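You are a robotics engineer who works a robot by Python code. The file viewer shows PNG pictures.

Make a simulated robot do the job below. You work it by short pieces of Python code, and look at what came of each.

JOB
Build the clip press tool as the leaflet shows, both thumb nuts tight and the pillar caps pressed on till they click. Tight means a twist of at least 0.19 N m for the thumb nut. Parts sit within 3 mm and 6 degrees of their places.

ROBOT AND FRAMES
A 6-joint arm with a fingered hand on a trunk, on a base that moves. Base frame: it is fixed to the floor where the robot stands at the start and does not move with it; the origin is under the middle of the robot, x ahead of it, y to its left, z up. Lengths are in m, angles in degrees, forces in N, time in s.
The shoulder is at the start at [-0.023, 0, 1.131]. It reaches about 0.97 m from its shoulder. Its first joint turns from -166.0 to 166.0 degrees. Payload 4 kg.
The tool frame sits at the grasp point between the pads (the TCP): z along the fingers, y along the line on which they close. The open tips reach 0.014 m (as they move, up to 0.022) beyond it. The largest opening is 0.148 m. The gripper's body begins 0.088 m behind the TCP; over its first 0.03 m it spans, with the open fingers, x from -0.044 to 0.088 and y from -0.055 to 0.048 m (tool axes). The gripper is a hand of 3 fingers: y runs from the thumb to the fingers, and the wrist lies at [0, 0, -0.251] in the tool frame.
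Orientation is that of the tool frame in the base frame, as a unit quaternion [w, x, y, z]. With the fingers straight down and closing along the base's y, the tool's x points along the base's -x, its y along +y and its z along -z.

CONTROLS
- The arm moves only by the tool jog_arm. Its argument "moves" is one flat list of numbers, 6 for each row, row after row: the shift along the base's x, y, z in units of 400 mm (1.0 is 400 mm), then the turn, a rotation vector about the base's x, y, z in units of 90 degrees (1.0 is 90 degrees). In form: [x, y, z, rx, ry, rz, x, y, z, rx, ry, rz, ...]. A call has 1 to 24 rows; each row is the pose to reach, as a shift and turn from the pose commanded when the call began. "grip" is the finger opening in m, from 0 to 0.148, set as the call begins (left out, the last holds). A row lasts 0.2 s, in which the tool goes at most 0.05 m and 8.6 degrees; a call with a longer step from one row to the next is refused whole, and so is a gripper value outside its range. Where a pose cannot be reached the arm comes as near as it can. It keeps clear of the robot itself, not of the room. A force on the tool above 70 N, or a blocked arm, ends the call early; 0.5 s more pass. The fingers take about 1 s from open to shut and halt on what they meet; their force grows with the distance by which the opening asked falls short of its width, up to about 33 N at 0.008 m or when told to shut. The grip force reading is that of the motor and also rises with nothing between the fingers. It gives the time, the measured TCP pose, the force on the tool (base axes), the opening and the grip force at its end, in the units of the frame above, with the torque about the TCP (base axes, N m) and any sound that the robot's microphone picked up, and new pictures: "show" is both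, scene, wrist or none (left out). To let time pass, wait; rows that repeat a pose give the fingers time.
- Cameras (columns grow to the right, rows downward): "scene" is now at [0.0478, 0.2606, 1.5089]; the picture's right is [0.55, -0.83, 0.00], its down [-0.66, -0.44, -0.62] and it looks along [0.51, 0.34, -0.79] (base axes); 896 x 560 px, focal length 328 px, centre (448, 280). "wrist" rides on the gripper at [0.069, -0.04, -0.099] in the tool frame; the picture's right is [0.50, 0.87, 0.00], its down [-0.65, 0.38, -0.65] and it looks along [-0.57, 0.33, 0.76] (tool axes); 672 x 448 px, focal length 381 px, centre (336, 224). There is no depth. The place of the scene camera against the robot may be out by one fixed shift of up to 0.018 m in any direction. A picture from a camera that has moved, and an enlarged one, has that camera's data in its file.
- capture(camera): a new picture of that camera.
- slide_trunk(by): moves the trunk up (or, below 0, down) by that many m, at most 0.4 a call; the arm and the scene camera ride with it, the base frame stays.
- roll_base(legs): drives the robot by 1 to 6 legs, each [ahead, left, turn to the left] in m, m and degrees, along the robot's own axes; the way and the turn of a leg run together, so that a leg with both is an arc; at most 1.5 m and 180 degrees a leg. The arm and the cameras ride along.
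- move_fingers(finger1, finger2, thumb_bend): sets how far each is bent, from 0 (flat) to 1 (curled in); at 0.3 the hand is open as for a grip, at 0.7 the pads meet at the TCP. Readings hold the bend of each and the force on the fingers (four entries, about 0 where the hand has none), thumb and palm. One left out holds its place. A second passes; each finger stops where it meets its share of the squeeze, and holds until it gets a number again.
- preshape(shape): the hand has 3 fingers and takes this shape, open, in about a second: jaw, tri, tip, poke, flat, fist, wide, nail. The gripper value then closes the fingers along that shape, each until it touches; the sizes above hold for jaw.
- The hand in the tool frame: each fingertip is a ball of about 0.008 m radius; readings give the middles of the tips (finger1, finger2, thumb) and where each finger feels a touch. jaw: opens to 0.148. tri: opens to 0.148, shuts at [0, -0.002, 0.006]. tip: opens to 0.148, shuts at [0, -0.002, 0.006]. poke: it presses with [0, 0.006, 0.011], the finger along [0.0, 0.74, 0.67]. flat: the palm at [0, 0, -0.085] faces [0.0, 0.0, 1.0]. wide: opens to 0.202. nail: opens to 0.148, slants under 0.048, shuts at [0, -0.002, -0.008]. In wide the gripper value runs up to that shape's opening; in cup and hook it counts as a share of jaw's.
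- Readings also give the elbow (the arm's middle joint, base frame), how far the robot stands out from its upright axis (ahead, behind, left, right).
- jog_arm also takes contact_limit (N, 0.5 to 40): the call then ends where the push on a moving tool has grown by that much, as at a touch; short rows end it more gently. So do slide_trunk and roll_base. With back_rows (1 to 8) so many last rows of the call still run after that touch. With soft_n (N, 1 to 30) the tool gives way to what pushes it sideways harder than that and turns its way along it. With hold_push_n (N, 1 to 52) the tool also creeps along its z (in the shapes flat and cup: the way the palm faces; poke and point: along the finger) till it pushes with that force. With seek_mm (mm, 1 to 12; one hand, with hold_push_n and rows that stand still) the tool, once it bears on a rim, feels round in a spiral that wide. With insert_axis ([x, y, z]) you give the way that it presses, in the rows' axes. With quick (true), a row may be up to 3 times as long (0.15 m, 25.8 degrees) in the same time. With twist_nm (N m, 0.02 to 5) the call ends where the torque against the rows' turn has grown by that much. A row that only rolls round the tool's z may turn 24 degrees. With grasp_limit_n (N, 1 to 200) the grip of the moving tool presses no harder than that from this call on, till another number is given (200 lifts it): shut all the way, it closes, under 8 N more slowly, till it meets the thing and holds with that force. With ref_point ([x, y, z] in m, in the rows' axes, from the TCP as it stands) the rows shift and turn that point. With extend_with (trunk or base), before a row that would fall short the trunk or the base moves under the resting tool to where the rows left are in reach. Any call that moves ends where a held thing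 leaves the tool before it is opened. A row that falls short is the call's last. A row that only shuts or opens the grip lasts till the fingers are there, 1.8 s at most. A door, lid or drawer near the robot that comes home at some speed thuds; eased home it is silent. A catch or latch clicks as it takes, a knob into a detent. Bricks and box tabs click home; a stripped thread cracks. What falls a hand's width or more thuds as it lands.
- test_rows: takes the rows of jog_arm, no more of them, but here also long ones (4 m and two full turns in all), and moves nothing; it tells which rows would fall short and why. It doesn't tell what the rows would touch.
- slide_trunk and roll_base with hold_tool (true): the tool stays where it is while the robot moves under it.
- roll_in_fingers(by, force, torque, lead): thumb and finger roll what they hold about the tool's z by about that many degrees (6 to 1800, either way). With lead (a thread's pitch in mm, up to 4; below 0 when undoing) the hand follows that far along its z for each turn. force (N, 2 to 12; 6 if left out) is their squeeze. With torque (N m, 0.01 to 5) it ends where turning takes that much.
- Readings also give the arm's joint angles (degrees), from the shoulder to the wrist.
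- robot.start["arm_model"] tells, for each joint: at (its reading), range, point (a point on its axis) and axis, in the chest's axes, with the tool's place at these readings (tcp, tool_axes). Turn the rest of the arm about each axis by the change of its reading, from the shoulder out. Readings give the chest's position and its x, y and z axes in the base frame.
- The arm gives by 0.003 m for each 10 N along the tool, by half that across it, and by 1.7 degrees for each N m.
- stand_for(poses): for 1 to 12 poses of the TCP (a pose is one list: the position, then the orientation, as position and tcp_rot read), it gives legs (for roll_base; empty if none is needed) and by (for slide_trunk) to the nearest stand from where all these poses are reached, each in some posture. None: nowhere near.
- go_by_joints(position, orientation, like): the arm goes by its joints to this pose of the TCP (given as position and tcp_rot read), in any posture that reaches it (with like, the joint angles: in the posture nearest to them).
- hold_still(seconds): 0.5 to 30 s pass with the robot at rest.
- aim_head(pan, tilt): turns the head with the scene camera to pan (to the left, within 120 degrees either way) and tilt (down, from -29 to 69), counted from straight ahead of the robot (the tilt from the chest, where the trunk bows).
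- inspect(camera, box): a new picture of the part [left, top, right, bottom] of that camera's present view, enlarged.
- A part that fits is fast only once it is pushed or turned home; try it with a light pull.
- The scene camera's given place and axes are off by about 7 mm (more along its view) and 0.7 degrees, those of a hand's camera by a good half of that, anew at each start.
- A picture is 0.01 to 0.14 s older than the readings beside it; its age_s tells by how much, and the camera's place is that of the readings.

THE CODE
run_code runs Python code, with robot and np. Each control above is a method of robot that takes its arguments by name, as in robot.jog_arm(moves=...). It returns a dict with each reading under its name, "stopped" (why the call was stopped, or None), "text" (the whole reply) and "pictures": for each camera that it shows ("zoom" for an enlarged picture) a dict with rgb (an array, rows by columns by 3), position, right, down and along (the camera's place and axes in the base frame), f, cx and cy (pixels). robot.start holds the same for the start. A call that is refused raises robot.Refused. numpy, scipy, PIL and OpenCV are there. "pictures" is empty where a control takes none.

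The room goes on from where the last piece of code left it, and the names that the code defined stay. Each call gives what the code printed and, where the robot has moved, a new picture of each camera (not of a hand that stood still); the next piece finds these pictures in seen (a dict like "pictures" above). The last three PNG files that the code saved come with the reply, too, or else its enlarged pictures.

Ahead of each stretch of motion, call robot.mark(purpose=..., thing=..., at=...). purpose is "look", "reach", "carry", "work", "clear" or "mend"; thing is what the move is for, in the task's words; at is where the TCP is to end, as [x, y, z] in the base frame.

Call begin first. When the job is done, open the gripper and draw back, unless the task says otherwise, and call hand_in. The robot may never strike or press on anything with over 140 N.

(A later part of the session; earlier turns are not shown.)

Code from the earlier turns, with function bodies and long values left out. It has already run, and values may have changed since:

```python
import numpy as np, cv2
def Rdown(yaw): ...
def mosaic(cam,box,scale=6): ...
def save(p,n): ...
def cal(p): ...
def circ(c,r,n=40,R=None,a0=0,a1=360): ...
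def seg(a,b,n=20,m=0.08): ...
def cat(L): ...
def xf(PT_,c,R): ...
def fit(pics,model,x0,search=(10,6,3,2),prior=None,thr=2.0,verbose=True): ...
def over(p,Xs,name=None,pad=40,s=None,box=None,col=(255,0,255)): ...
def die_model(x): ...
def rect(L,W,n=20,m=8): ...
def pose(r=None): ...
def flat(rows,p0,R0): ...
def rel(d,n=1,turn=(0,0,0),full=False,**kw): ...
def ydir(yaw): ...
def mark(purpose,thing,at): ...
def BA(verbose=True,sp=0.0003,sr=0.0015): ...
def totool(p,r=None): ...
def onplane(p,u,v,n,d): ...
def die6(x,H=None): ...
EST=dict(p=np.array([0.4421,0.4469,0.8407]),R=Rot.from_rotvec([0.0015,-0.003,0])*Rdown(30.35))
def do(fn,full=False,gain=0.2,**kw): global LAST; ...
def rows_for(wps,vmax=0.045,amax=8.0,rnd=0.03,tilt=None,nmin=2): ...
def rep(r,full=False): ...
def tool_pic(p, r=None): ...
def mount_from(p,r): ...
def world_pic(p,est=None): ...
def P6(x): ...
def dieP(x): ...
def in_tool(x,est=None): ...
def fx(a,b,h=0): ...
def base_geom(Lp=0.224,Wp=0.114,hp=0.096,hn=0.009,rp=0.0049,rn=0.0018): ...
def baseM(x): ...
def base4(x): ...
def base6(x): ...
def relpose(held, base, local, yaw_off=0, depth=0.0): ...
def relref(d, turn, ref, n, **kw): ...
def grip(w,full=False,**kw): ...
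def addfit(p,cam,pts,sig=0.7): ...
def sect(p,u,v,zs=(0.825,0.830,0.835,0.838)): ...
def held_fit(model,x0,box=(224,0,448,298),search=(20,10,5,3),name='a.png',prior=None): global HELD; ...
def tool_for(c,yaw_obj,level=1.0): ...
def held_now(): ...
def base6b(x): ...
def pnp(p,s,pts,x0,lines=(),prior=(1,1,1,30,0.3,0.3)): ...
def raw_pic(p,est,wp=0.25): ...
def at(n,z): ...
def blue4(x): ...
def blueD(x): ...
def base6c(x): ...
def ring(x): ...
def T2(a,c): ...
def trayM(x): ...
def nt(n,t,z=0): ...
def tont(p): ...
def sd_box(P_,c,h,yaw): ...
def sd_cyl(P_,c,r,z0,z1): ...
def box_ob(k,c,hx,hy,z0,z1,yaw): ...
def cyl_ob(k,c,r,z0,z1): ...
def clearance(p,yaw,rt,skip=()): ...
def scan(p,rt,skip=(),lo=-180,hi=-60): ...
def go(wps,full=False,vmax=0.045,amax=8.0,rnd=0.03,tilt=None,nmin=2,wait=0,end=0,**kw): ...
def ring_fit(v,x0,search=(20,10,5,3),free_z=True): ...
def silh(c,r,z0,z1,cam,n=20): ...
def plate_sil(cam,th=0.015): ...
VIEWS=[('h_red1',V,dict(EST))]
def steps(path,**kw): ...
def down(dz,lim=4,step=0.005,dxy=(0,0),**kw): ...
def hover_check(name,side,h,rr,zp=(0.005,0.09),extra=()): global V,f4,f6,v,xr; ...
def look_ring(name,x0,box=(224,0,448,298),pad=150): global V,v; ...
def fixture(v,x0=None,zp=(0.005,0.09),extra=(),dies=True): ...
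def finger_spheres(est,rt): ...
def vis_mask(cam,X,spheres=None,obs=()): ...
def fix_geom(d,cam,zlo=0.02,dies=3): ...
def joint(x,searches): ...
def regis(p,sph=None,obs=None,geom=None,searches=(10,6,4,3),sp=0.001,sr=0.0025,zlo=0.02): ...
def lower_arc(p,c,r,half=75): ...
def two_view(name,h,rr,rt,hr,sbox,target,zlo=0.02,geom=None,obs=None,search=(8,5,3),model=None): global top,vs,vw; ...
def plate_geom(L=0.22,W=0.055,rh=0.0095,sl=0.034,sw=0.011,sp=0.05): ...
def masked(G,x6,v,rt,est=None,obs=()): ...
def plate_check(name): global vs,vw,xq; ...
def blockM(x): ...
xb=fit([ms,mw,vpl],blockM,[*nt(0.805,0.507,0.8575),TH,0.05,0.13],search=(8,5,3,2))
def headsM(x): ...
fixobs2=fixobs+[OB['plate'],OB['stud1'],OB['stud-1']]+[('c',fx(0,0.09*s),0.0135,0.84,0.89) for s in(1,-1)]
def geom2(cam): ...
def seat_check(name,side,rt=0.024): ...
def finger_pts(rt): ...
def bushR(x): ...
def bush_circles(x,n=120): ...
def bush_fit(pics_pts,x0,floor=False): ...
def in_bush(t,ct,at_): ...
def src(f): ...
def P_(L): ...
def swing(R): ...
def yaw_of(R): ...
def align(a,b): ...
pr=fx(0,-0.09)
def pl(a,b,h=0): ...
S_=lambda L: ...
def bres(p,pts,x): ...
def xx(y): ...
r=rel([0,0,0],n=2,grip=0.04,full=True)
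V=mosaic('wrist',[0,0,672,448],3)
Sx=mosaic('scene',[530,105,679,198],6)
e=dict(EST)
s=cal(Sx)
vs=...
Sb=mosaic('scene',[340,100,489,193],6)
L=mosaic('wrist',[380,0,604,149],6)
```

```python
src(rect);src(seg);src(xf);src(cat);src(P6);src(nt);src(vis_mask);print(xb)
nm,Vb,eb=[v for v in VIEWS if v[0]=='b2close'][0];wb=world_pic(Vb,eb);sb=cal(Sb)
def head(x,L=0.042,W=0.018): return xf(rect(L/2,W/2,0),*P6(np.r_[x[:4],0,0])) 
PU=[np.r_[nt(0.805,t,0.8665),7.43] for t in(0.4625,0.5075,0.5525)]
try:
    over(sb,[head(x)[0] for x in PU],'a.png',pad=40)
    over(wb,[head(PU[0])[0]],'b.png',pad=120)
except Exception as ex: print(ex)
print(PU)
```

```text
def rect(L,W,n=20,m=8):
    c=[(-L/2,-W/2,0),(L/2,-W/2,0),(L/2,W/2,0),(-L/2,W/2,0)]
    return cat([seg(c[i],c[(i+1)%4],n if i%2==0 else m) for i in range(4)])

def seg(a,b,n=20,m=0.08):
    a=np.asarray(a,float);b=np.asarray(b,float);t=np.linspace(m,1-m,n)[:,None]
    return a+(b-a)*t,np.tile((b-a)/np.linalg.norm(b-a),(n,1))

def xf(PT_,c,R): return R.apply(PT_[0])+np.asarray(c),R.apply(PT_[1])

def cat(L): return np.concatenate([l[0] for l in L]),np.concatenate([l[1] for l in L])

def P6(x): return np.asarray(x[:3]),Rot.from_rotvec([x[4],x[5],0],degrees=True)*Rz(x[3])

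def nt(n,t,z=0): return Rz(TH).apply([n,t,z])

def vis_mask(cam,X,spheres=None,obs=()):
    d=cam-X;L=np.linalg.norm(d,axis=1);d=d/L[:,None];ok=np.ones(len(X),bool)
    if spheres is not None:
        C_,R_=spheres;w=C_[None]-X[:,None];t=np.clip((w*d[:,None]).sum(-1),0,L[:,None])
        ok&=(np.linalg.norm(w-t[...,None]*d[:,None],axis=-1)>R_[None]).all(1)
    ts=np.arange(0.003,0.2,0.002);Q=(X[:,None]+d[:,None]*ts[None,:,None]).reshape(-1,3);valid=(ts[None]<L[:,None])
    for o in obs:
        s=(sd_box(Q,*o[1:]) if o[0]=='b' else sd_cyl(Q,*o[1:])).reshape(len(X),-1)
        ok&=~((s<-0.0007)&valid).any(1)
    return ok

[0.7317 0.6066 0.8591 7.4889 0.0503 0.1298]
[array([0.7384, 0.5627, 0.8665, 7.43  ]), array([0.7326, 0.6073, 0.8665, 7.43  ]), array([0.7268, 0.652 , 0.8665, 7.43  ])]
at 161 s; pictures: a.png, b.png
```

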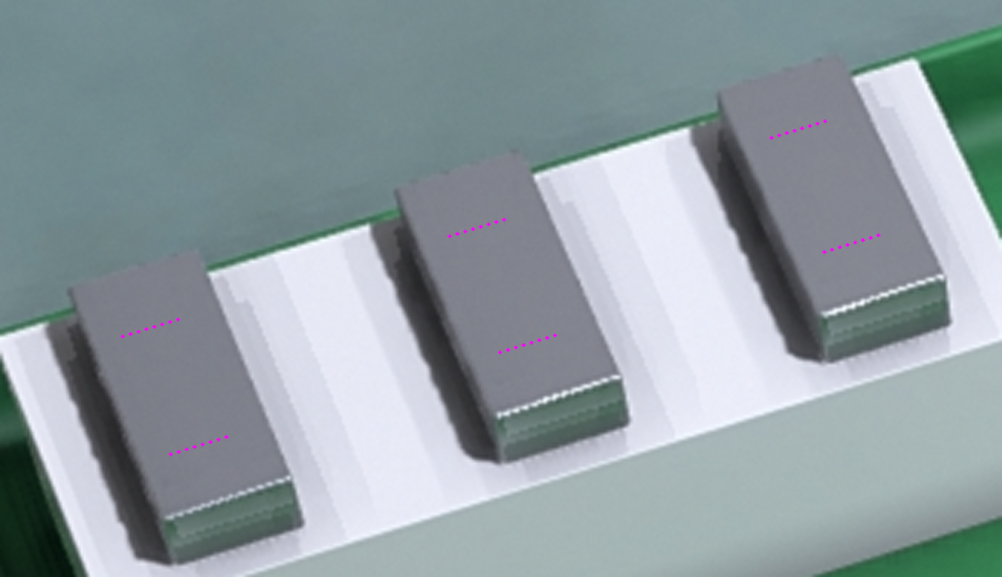

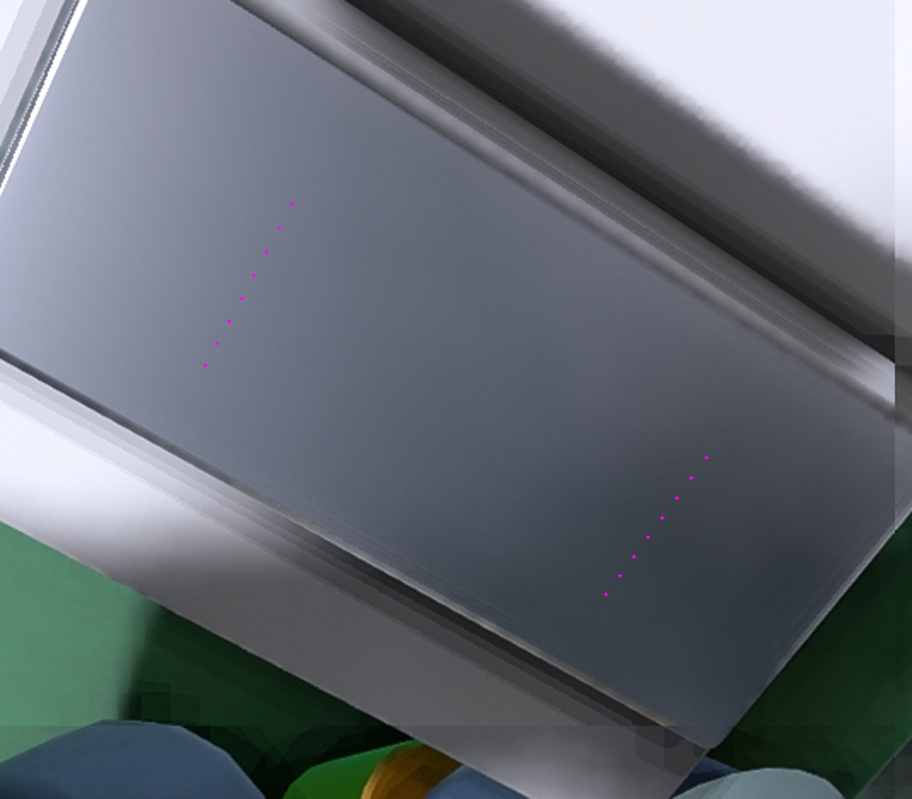

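```python
def head(x,L=0.042,W=0.018): return xf(rect(L,W),*P6(np.r_[x[:4],0,0]))
y=fit([wb,sb],lambda y:head(y,y[4],y[5]),np.r_[PU[0],0.042,0.018],search=(14,8,4,3));print(y)
over(wb,[head(y,y[4],y[5])[0],head(y-[0,0,0.008,0,0,0],y[4],y[5])[0]],'b.png',pad=80)
PU2=[]
for x in PU:
    q=fit([sb],lambda q:head([q[0],q[1],y[2],q[2]],y[4],y[5]),[x[0],x[1],x[3]],search=(6,4,2));PU2.append(np.r_[q[:2],y[2],q[2]]);print(PU2[-1],tont(PU2[-1][:3]))
over(sb,[head(x,y[4],y[5])[0] for x in PU2]+[head(x-[0,0,0.008,0],y[4],y[5])[0][-8:] for x in PU2],'a.png',pad=40)
```

```text
fit med 0.51 px, inl 54/112
[0.7377 0.5632 0.8669 7.3184 0.0409 0.0169]
  fit med 1.01 px, inl 28/56
[0.738  0.5617 0.8669 7.4369] [0.8045 0.4615]
  fit med 0.40 px, inl 29/56
[0.7323 0.6062 0.8669 7.4986] [0.8045 0.5064]
  fit med 0.26 px, inl 28/56
[0.7266 0.6508 0.8669 7.5303] [0.8047 0.5514]
at 161 s; pictures: b.png, a.png
```

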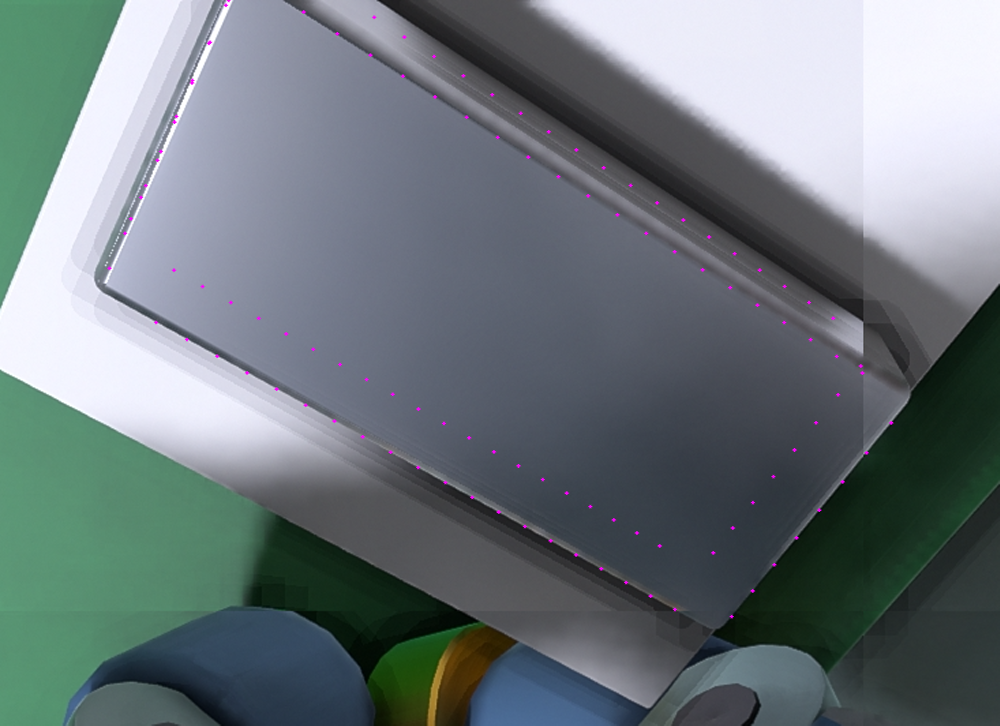

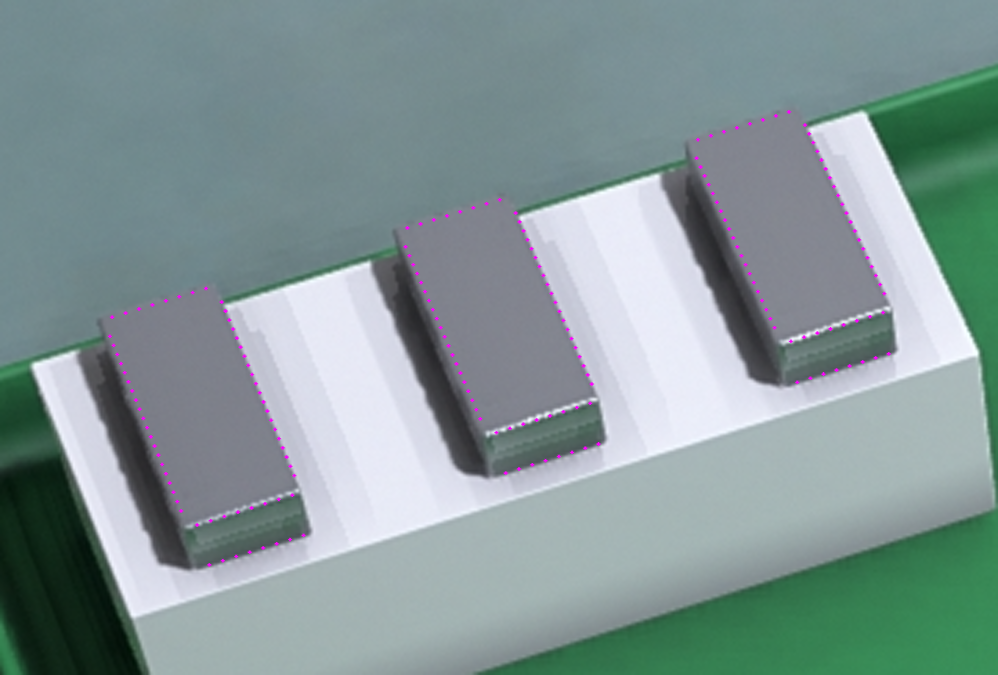

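```python
PU=[np.r_[nt(0.8044,t,0.867),7.43] for t in(0.463,0.508,0.553)]
HP=np.array([0.0012,-0.0053,0])      # head centre in the tool frame
ywp=7.43-90
def ptool(x): return x[:3]-Rdown(x[3]-90).apply(HP)
p=ptool(PU[0]);mark('reach','T punch',np.r_[p[:2],0.873])
r=go([(EST['p']+[0,0,0.065],-95),(np.r_[p[:2]+[-0.02,-0.04],0.96],ywp),(np.r_[p[:2],0.897],ywp)],grip=0.031,vmax=0.042,grasp_limit_n=9)
r=robot.move_fingers(thumb_bend=0.54);print(r['fingertips'],r['bend'])
V=mosaic('wrist',[0,0,672,448],3);w=world_pic(V);VIEWS.append(('p0hover',V,dict(EST)))
HG=rect(0.0412,0.0172)
def fit_head(w,x0,rt=0.03,freez=False):
    md=masked(HG,x0,w,rt)
    if freez: return fit([w],lambda q:md(q),x0,search=(14,8,4,3))
    q=fit([w],lambda q:md(np.r_[q[0],q[1],x0[2],q[2]]),[x0[0],x0[1],x0[3]],search=(14,8,4,3));return np.r_[q[:2],x0[2],q[2]]
x=fit_head(w,PU[0]);print(x,fit_head(w,PU[0],freez=True),ptool(x)-EST['p'])
over(w,[xf(HG,*P6(np.r_[x,0,0]))[0]],'a.png',pad=250)
```

```text
t 164.9 p [0.7425 0.5625 0.8967] yaw -82.54 zax [-0.0028 -0.0002] F [-1.1, -0.7, -0.7] T [0.03, 0.0, 0.0] w 0.0293 g 0.1 stop None
    meas-est mm [-0.7 -0.1 -0.3] deg [-0.01  0.16  0.03]
[[0.0198, 0.0122, 0.0063], [-0.0198, 0.0122, 0.0063], [0.0004, -0.0383, 0.006]] [0.62, 0.62, 0.54]
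  fit med 0.43 px, inl 43/46
  fit med 0.11 px, inl 45/46
[0.7379 0.5619 0.867  7.5983] [0.7384 0.5614 0.866  7.5429] [ 0.0003 -0.0012 -0.0299]
at 166 s; pictures: scene, wrist, a.png
```

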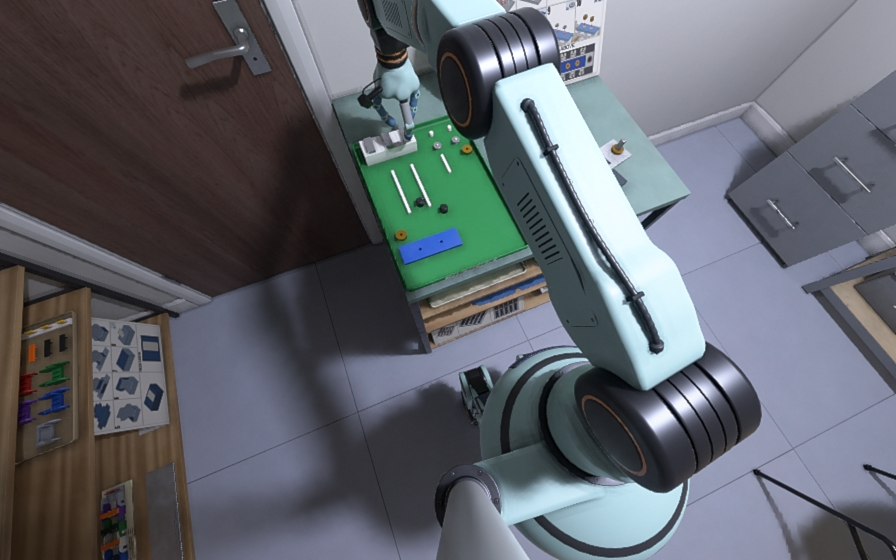

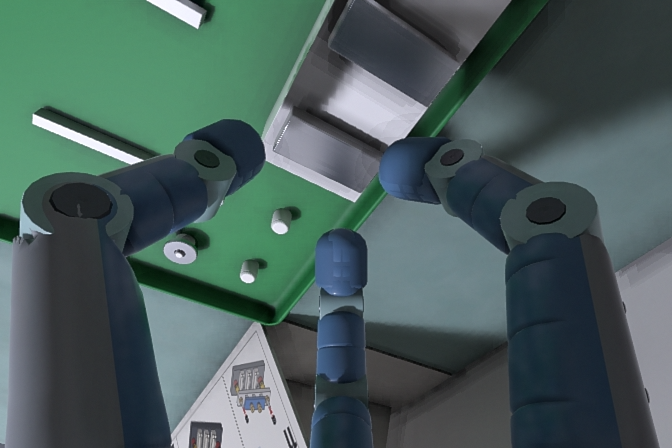

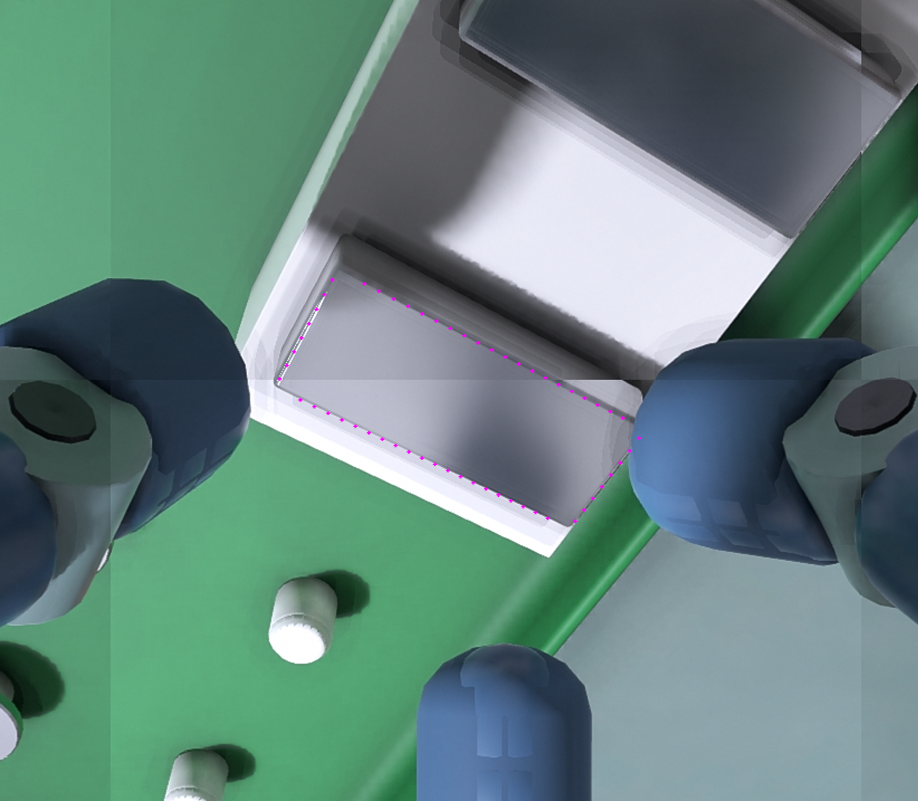

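```python
r=down(0.026,lim=2.5,step=0.005,dxy=(0.0004,-0.0013))
r=robot.move_fingers(finger1=0.68,finger2=0.68,thumb_bend=0.59)
def fr(r): print('   F',r['contact_force'],'ff',r['finger forces'],'bend',r['bend'],'tips',r['fingertips'],'touch',r.get('touch'),'g',r['grasp_force'],'p',r['position'])
fr(r)
V=mosaic('wrist',[0,0,672,448],3);w=world_pic(V);VIEWS.append(('p0grip',V,dict(EST)))
save(V['rgb'][100:1000,400:1600],'a.png')
```

```text
t 167.6 p [0.7438 0.56   0.8703] yaw -82.62 zax [0.0013 0.0015] F [-0.4, 0.6, 0.5] T [0.01, 0.01, -0.01] w 0.0385 g 0.4 stop None
    {'touch': [None, [-0.0179, 0.0134, 0.0146], None]}
    tips [[0.0198, 0.0122, 0.0063], [-0.0198, 0.0122, 0.0063], [0.0004, -0.0383, 0.006]] ff [0.1, 0.4, 0.1, 0.1, 0.1, 0.0] bend [0.62, 0.62, 0.53] J [-12.1, 62.8, 0.0, 43.5, -1.6, 66.5, 5.2]
    meas-est mm [ 0.4 -1.3 -0.6] deg [ 0.09 -0.11 -0.06]
    went 26.6 of 26.0 mm
   F [-4.4, -2.3, 4.0] ff [1.1, 4.3, 0.0, 0.1, 7.3, 0.0] bend [0.64, 0.65, 0.58] tips [[0.0172, 0.0088, 0.0071], [-0.0158, 0.0078, 0.0073], [0.0002, -0.0285, 0.0054]] touch [[0.0104, 0.0095, 0.0069], [-0.012, 0.0085, 0.0142], [-0.0001, -0.0239, 0.0058]] g 6.2 p [0.7421, 0.56, 0.8722]
at 169 s; pictures: scene, wrist, a.png
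```

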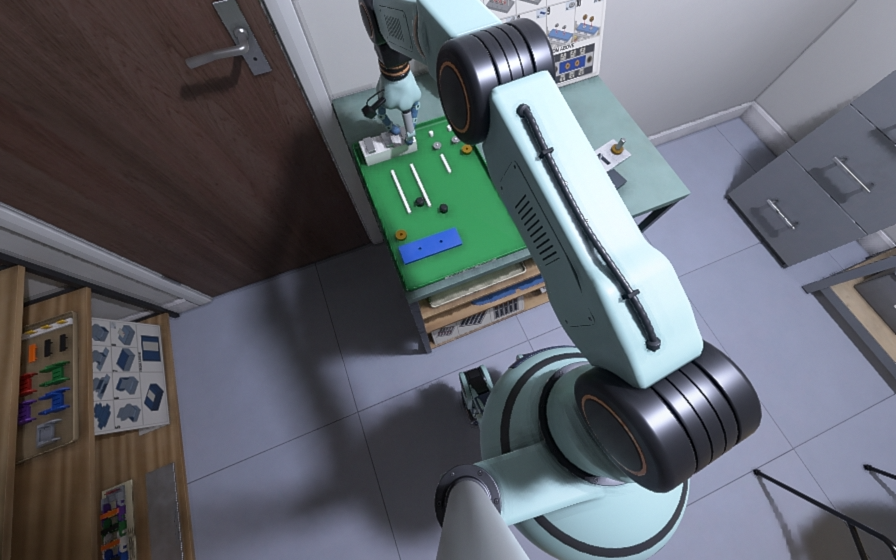

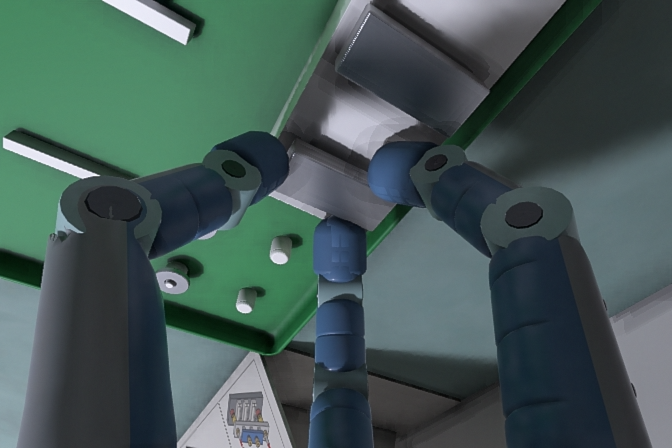

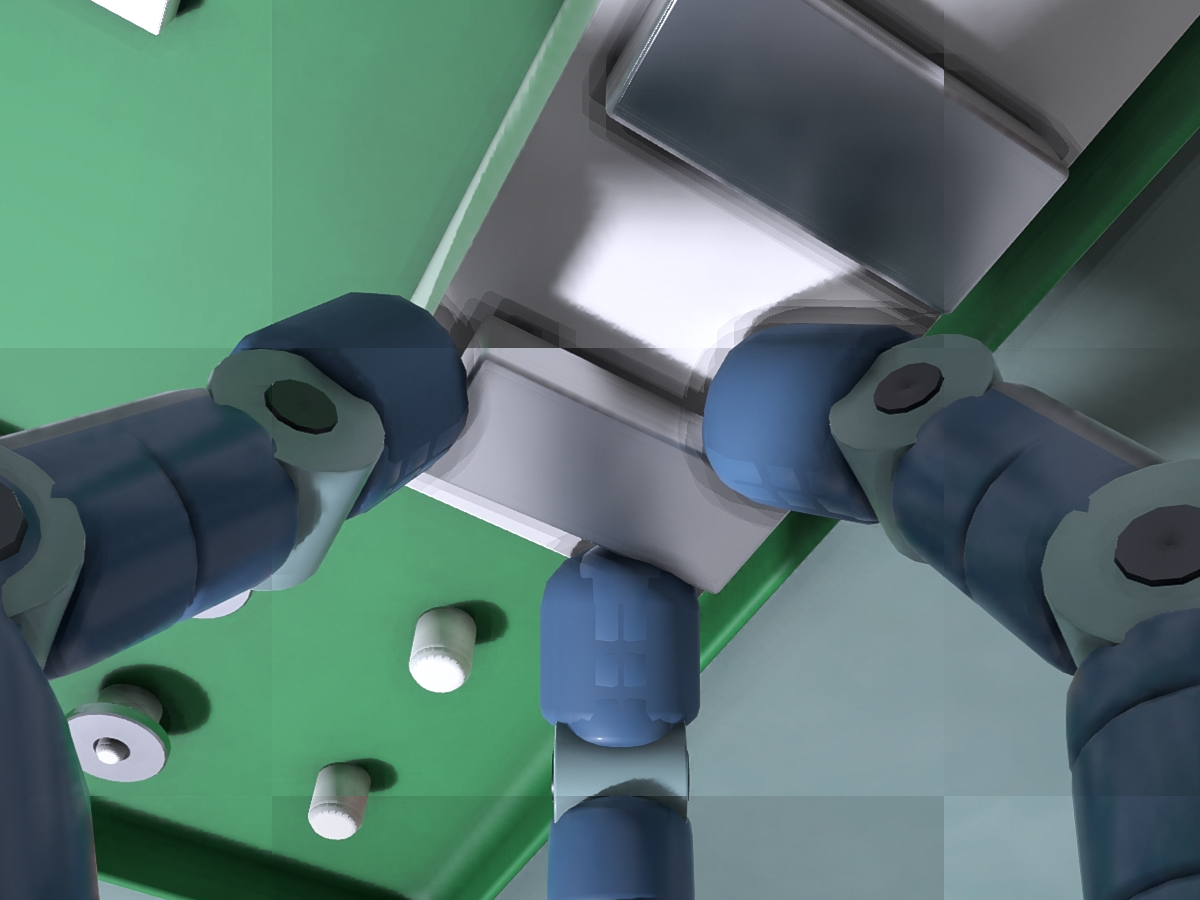

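```python
mark('carry','T punch to the right slot',np.r_[fx(0,-0.05)[:2],0.917])
r=rel([0,0,0.0018],n=3);fr(r)
```

```text
t 169.6 p [0.7426 0.562  0.8734] yaw -82.62 zax [-0.0013 -0.0015] F [-5.3, -0.4, 1.1] T [-0.03, 0.02, 0.01] w 0.0273 g 4.6 stop None
    {'touch': [[0.0097, 0.0085, 0.0081], [-0.0099, 0.0088, 0.0106], [-0.0002, -0.0241, 0.0068]]}
    meas-est mm [-0.9  1.   0.8] deg [-0.1   0.06 -0.04]
   F [-5.3, -0.4, 1.1] ff [1.1, 2.5, 0.1, 0.0, 5.7, 0.0] bend [0.63, 0.65, 0.59] tips [[0.0172, 0.0088, 0.0071], [-0.0155, 0.0074, 0.0079], [0.0002, -0.0299, 0.0073]] touch [[0.0097, 0.0085, 0.0081], [-0.0099, 0.0088, 0.0106], [-0.0002, -0.0241, 0.0068]] g 4.6 p [0.7426, 0.562, 0.8734]
at 170 s; pictures: scene, wrist
```

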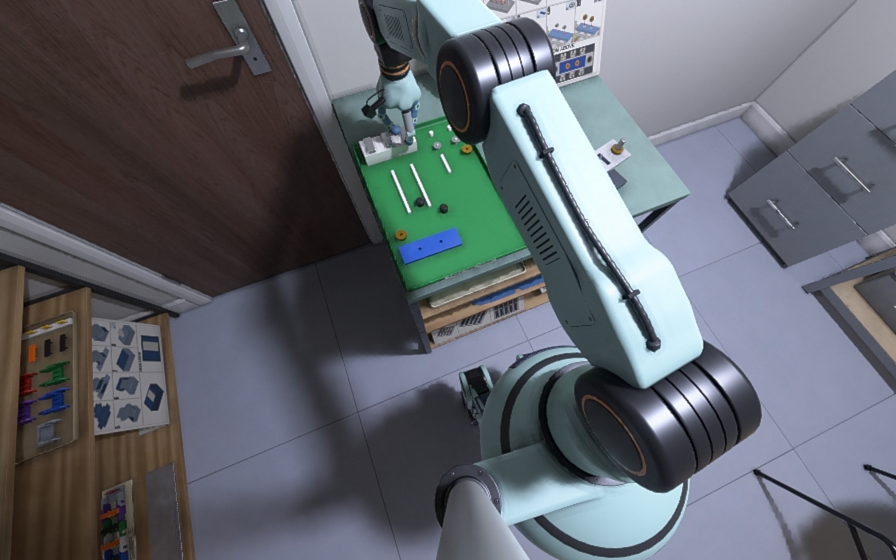

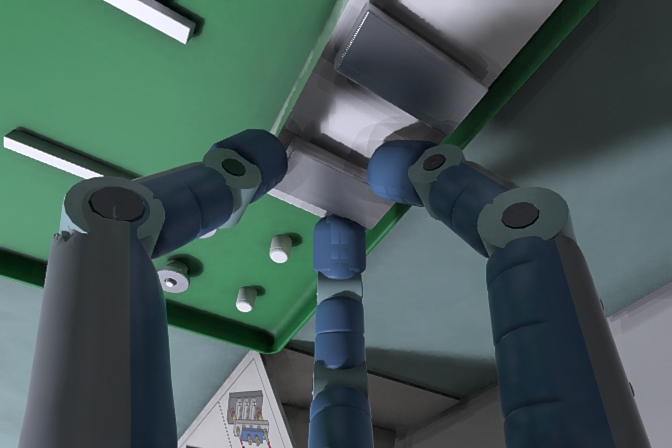

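```python
r=robot.move_fingers(finger1=0.69,finger2=0.69);fr(r)
```

```text
F [-1.2, -0.9, 1.7] ff [3.0, 3.7, 0.0, 0.0, 2.8, 0.1] bend [0.63, 0.65, 0.59] tips [[0.017, 0.0094, 0.0088], [-0.0148, 0.006, 0.0083], [-0.0003, -0.031, 0.0068]] touch [[0.0113, 0.0098, 0.0116], [-0.0075, 0.0087, 0.0092], [-0.0004, -0.0241, 0.0069]] g 4.8 p [0.7431, 0.5617, 0.8753]
at 171 s; pictures: scene, wrist
```

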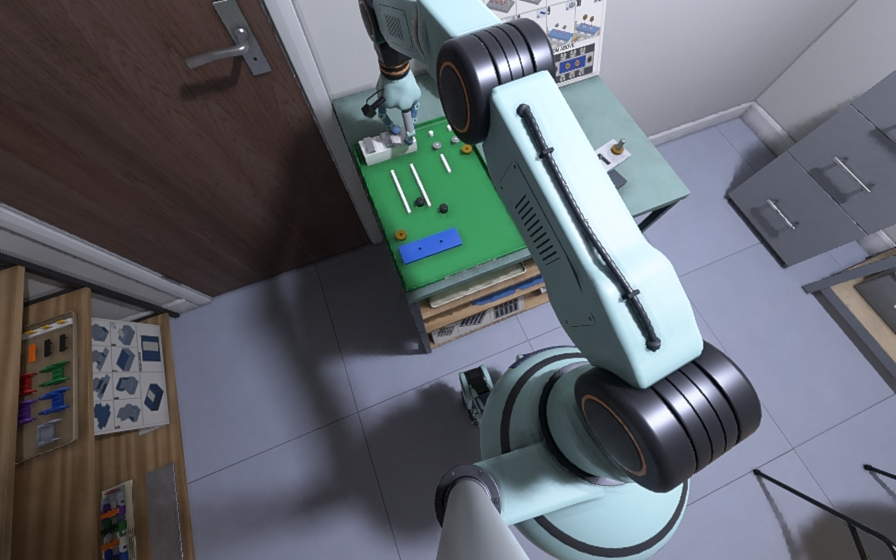

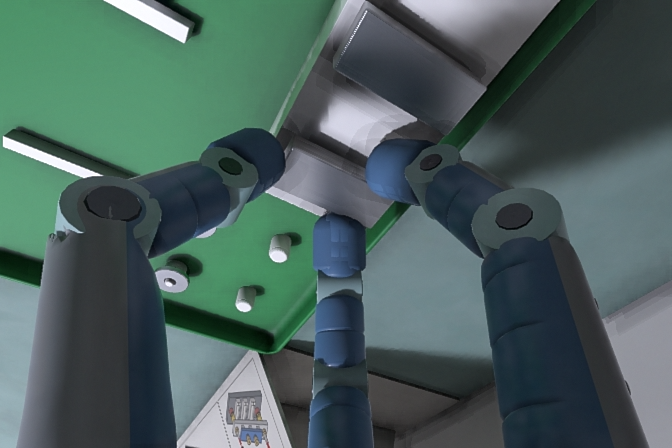

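```python
V=mosaic('wrist',[0,0,672,448],3);w=world_pic(V);VIEWS.append(('p0grip2',V,dict(EST)));print(EST['p'])
def fit_head6(w,x0,rt=0.02,search=(20,12,6,3)):
    md=masked(HG,x0,w,rt)
    return fit([w],md,np.r_[x0,0,0][:6],search=search,prior=[.004,.004,.004,4,4,4])
for nm,V_,e_ in VIEWS[-3:]:
    w_=world_pic(V_,e_)
    x1=fit([w_],lambda q:xf(HG,*P6(np.r_[q,0,0])),PU[1]+[0.0003,-0.0012,-0.001,0],search=(24,14,8,4,3));print(nm,'middle head',x1,'EST',e_['p'])
x0_=fit_head6(w,np.r_[0.7384,0.5614,0.866,7.5]);print(x0_,in_tool(x0_)[0])
over(w,[xf(HG,*P6(x0_))[0],xf(HG,*P6(np.r_[x1,0,0]))[0]],'a.png',box=[600,0,1600,900],s=1.1)
r=robot.capture(camera='wrist');print(r['text'][:600])
```

```text
[0.7435 0.561  0.8726]
  fit med 0.18 px, inl 46/56
p0hover middle head [0.7271 0.6089 0.8781 7.422 ] EST [0.743  0.5626 0.8969]
  fit med 0.21 px, inl 47/56
p0grip middle head [0.7316 0.6082 0.8696 7.3269] EST [0.7435 0.561  0.8708]
  fit med 0.71 px, inl 35/56
p0grip2 middle head [0.7337 0.6072 0.8655 6.6357] EST [0.7435 0.561  0.8726]
  fit med 0.22 px, inl 22/17
[ 0.7389  0.5644  0.8689  7.3122 -1.1208  2.6727] [ 0.0039 -0.0041  0.0037]
taken
at 171 s; pictures: a.png
```

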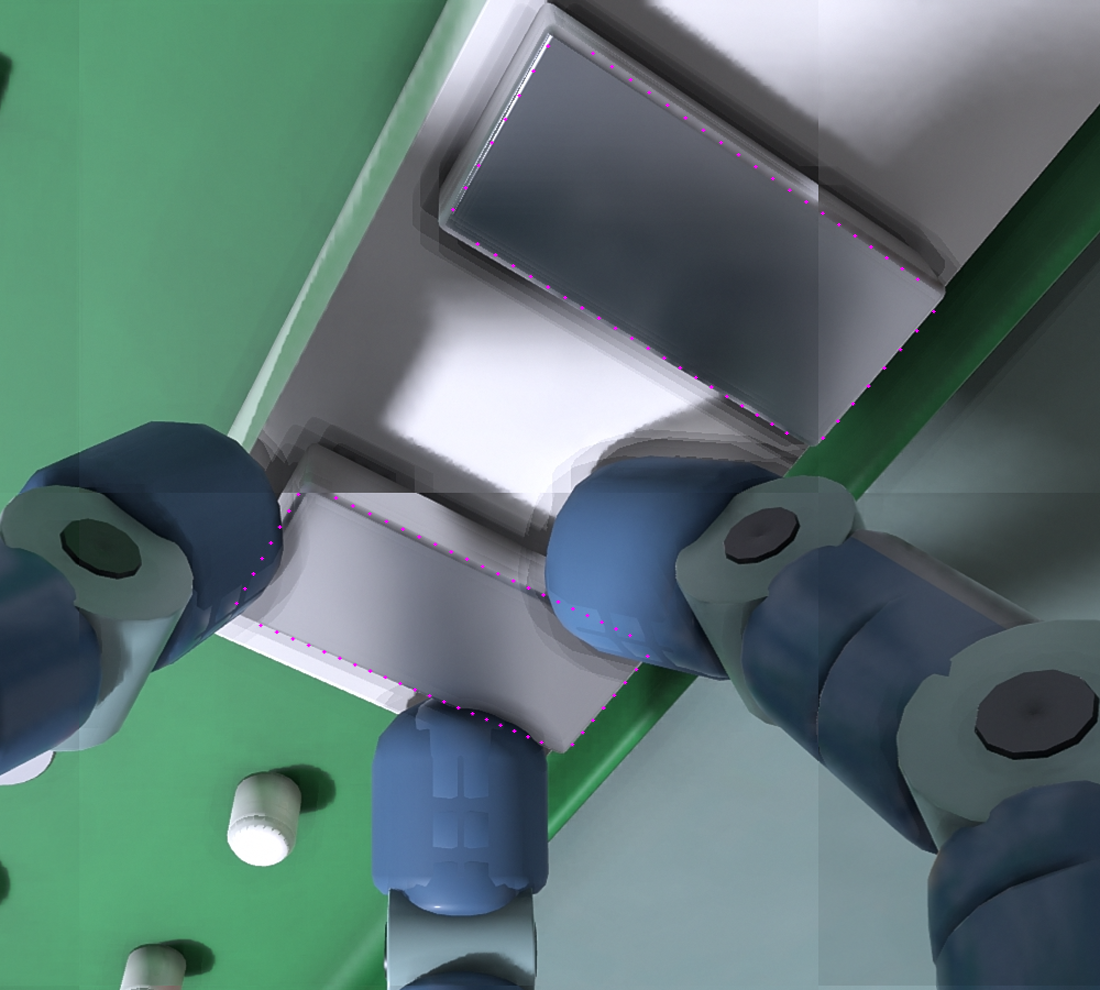

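```python
r=rel([0,0,0.012],n=3);fr(r)
V=mosaic('wrist',[0,0,672,448],3);w=world_pic(V);VIEWS.append(('p0lift',V,dict(EST)))
save(V['rgb'][200:900,600:1500],'a.png')
```

```text
t 172.1 p [0.7427 0.5613 0.8828] yaw -82.62 zax [0.0013 0.0015] F [0.9, 0.4, 0.3] T [0.01, 0.02, -0.01] w 0.0241 g 0.0 stop stopped in row 3: the held thing left the tool; the commanded pose is now the measured one
   F [0.9, 0.4, 0.3] ff [0.1, 0.0, 0.0, 0.1, 0.0, 0.1] bend [0.65, 0.7, 0.59] tips [[0.0139, 0.0078, 0.0076], [-0.0072, 0.0051, 0.0064], [-0.0004, -0.028, 0.0064]] touch None g 0.0 p [0.7427, 0.5613, 0.8828]
at 172 s; pictures: scene, wrist, a.png
```

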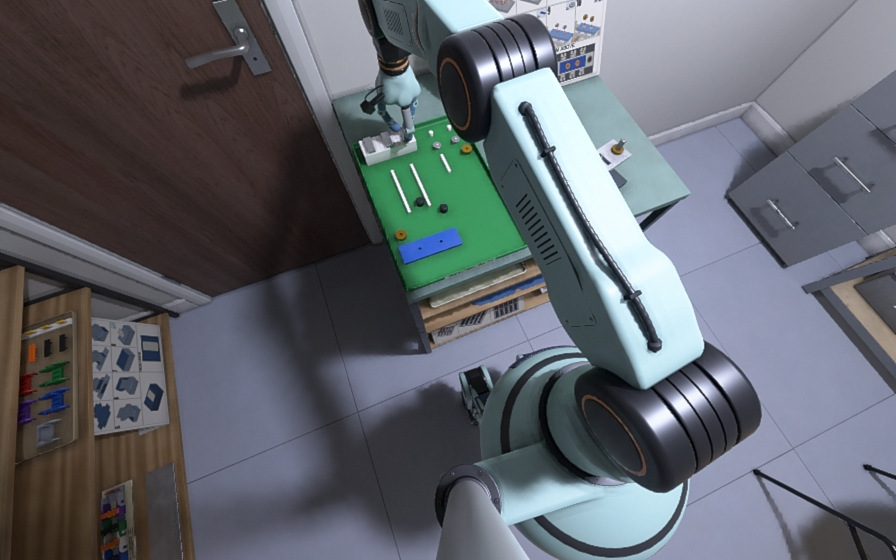

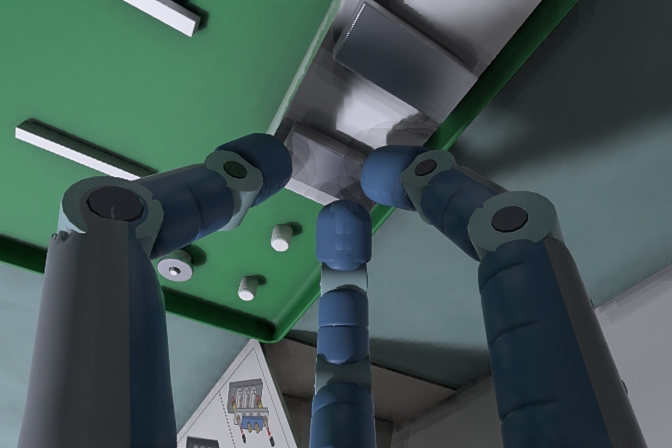

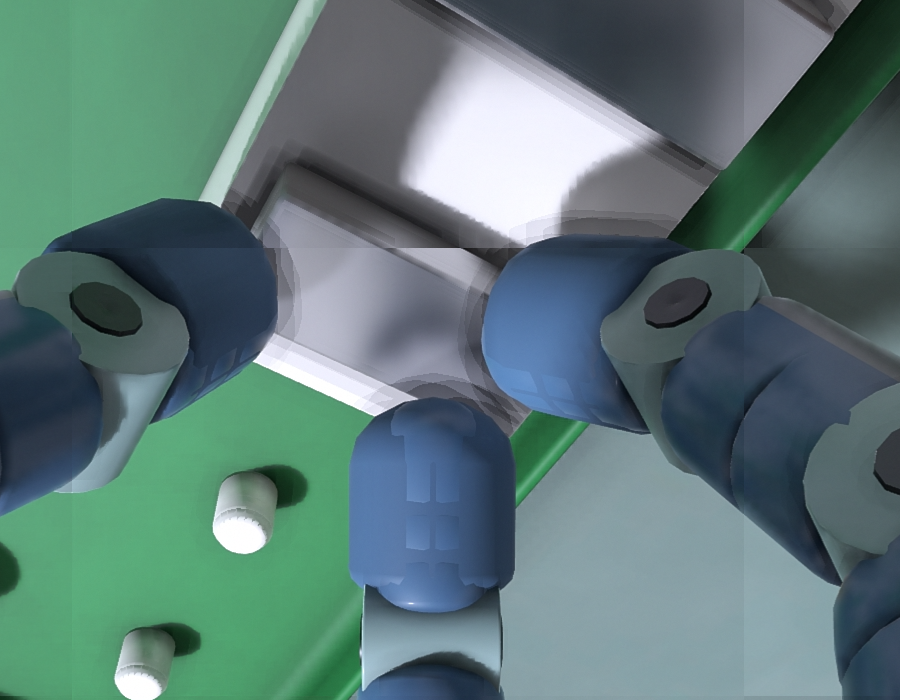

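```python
mark('mend','T punch, grip anew',[0.745,0.562,0.871])
r=robot.move_fingers(finger1=0.62,finger2=0.62,thumb_bend=0.53);fr(r)
V=mosaic('wrist',[0,0,672,448],3);w=world_pic(V);VIEWS.append(('p0hover2',V,dict(EST)))
x=fit_head(w,np.r_[0.738,0.5618,0.867,7.5]);xz=fit_head(w,x,freez=True);print(x,xz,ptool(x)-EST['p'],EST['p'])
over(w,[xf(HG,*P6(np.r_[x,0,0]))[0]],'a.png',pad=250)
```

```text
F [0.4, -0.3, 0.1] ff [0.0, 0.1, 0.0, 0.0, 0.1, 0.0] bend [0.62, 0.65, 0.53] tips [[0.0198, 0.0122, 0.0068], [-0.0152, 0.0081, 0.0061], [0.0002, -0.0382, 0.0058]] touch None g 0.0 p [0.7427, 0.5612, 0.8828]
  fit med 0.33 px, inl 38/45
  fit med 0.11 px, inl 40/44
[0.7394 0.5628 0.867  8.0661] [0.7398 0.5625 0.8664 8.0448] [ 0.0021  0.0011 -0.0158] [0.7427 0.5613 0.8828]
at 173 s; pictures: scene, wrist, a.png
```

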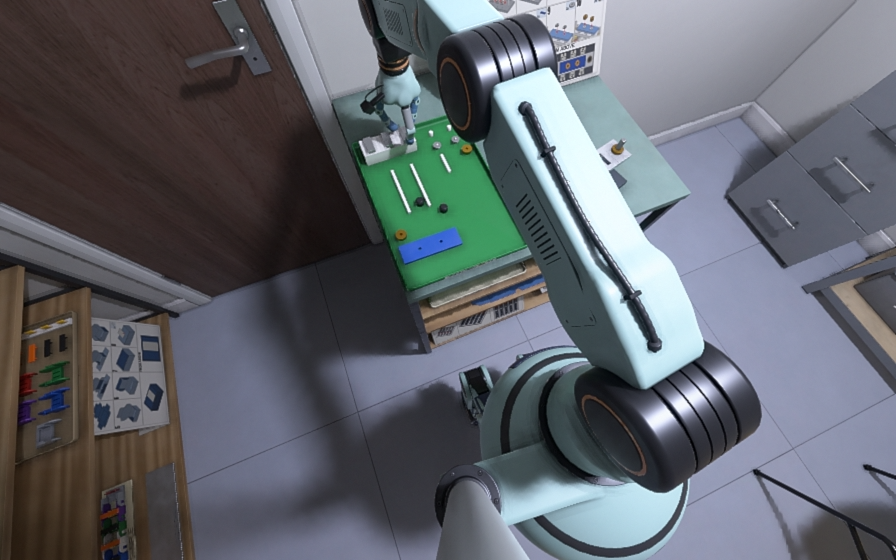

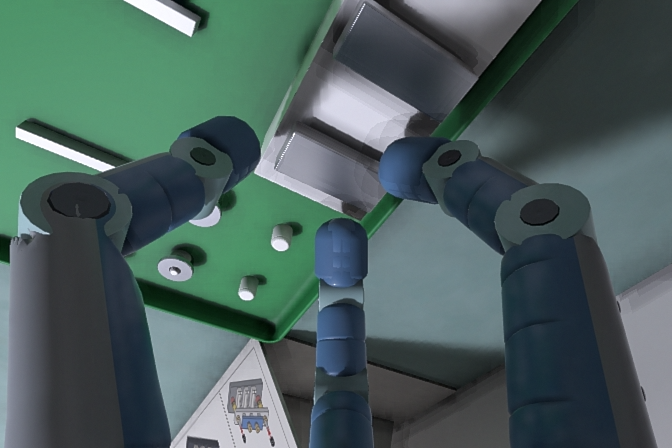

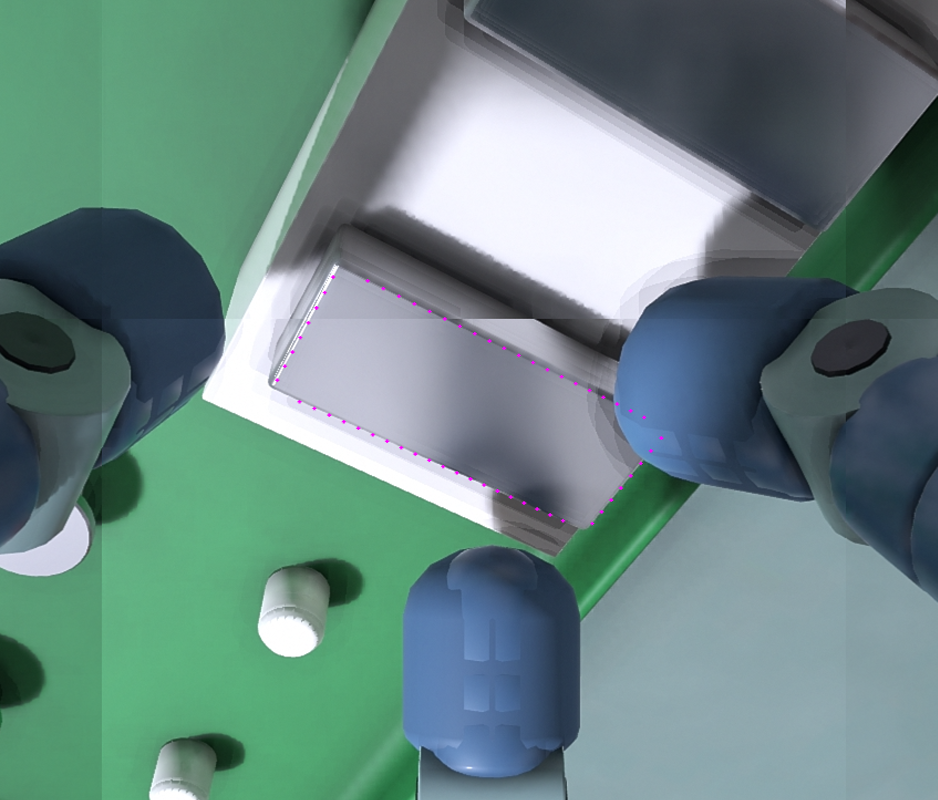

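```python
r=robot.move_fingers(finger2=0.615);fr(r)
if r['fingertips'][1][0]<-0.0185:
    r=down(0.0145,lim=2.5,step=0.003,dxy=(0.0030,0.0016),grasp_limit_n=18)
    r=robot.move_fingers(finger1=0.70,finger2=0.70,thumb_bend=0.585);fr(r)
V=mosaic('wrist',[0,0,672,448],3);w=world_pic(V);VIEWS.append(('p0grip3',V,dict(EST)))
save(V['rgb'][200:900,600:1500],'a.png')
```

```text
F [-0.6, -0.6, -0.1] ff [0.0, 0.0, 0.0, 0.0, 0.0, 0.0] bend [0.62, 0.61, 0.53] tips [[0.0197, 0.0119, 0.0061], [-0.0211, 0.0124, 0.0066], [0.0002, -0.0382, 0.0058]] touch None g 0.0 p [0.7427, 0.5612, 0.8828]
t 175.8 p [0.7467 0.5626 0.8716] yaw -82.62 zax [0.0013 0.0015] F [0.3, -0.4, 0.6] T [0.01, 0.0, 0.03] w 0.0395 g 0.0 stop stopped in row 5: the force on the tool changed by as much as was asked; the commanded pose now lies on the row's line, as far along as the tool got
    tips [[0.0193, 0.0107, 0.0048], [-0.0211, 0.0124, 0.0066], [0.0002, -0.0382, 0.0058]] ff [0.1, 0.0, 0.0, 0.0, 0.1, 0.1] bend [0.62, 0.61, 0.53] J [-12.2, 63.7, 0.0, 41.6, -1.6, 67.5, 5.3]
    went 11.2 of 14.5 mm
   F [0.9, 0.8, 8.3] ff [3.0, 3.0, 0.0, 0.0, 9.7, 0.1] bend [0.64, 0.64, 0.59] tips [[0.0146, 0.0082, 0.0096], [-0.0137, 0.0069, 0.0099], [0.0001, -0.0251, 0.0033]] touch [[0.0095, 0.0084, 0.01], [-0.0098, 0.0069, 0.0102], [-0.0003, -0.0253, 0.0109]] g 7.2 p [0.7461, 0.5637, 0.8746]
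at 177 s; pictures: scene, wrist, a.png
```

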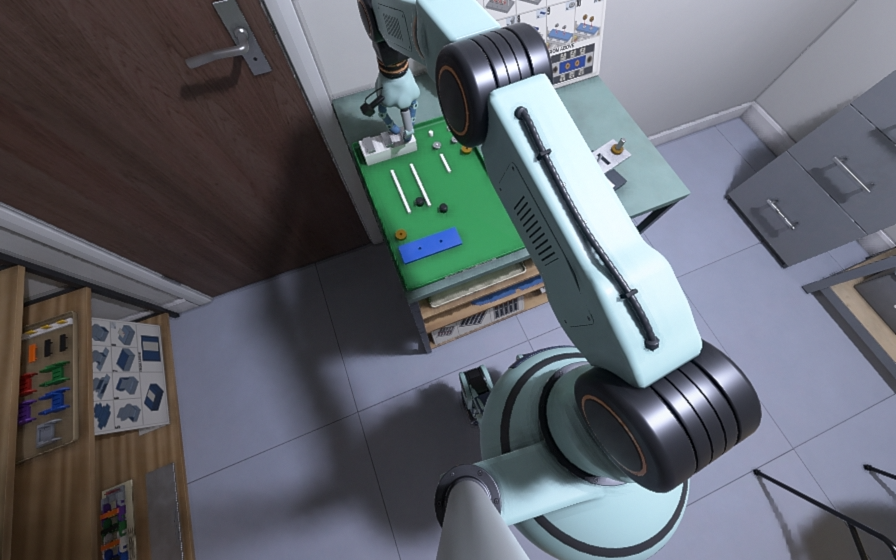

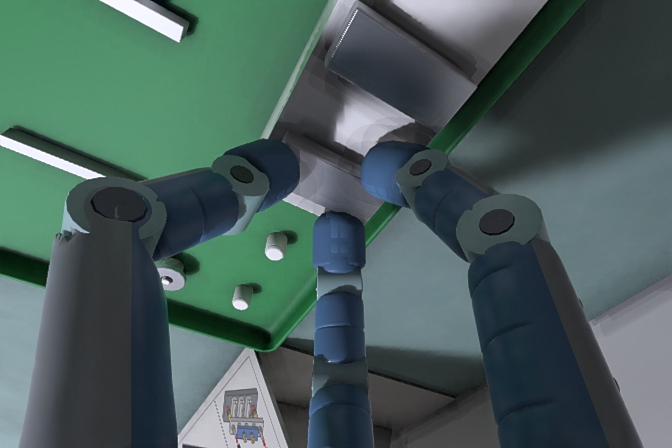

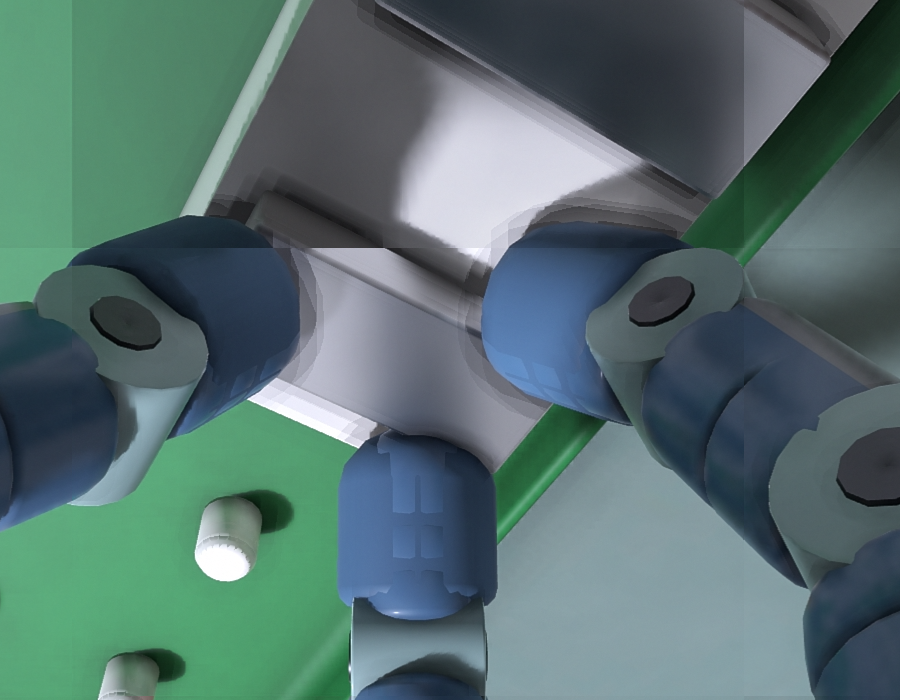

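```python
r=robot.move_fingers(thumb_bend=0.535);fr(r)
r=rel([0,0,-0.002],n=2);fr(r)
r=robot.move_fingers(thumb_bend=0.572);fr(r)
V=mosaic('wrist',[0,0,672,448],3);w=world_pic(V);VIEWS.append(('p0grip4',V,dict(EST)))
save(V['rgb'][200:900,600:1500],'a.png')
```

```text
F [1.1, -0.4, 9.5] ff [6.2, 10.4, 0.1, 0.0, 0.0, 0.1] bend [0.64, 0.65, 0.53] tips [[0.0151, 0.0063, 0.0106], [-0.0134, 0.0049, 0.0096], [-0.0003, -0.037, 0.0047]] touch [[0.0102, 0.0073, 0.0118], [-0.0101, 0.0065, 0.0155], None] g 8.3 p [0.7462, 0.5627, 0.8757]
t 178.8 p [0.7464 0.5627 0.8757] yaw -82.71 zax [0.0085 0.0005] F [1.5, -0.4, 12.1] T [-0.03, -0.11, 0.02] w 0.0301 g 10.0 stop None
    {'touch': [[0.0111, 0.0069, 0.0138], [-0.0099, 0.0061, 0.0157], None]}
    meas-est mm [ 0.7 -0.2  6.1] deg [-0.05 -0.41 -0.09]
   F [1.5, -0.4, 12.1] ff [7.7, 12.4, 0.1, 0.0, 0.0, 0.0] bend [0.64, 0.65, 0.53] tips [[0.0148, 0.0054, 0.0102], [-0.0127, 0.0043, 0.0097], [-0.0003, -0.037, 0.0047]] touch [[0.0111, 0.0069, 0.0138], [-0.0099, 0.0061, 0.0157], None] g 10.0 p [0.7464, 0.5627, 0.8757]
   F [-1.5, -0.6, 12.2] ff [5.2, 9.9, 0.0, 0.0, 5.7, 0.1] bend [0.64, 0.64, 0.57] tips [[0.0134, 0.0068, 0.009], [-0.0144, 0.0058, 0.0112], [0.0001, -0.0297, 0.0046]] touch [[0.0107, 0.0069, 0.0126], [-0.01, 0.007, 0.0146], [0.0005, -0.028, 0.0102]] g 10.3 p [0.7468, 0.5631, 0.8763]
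at 180 s; pictures: scene, wrist, a.png
```

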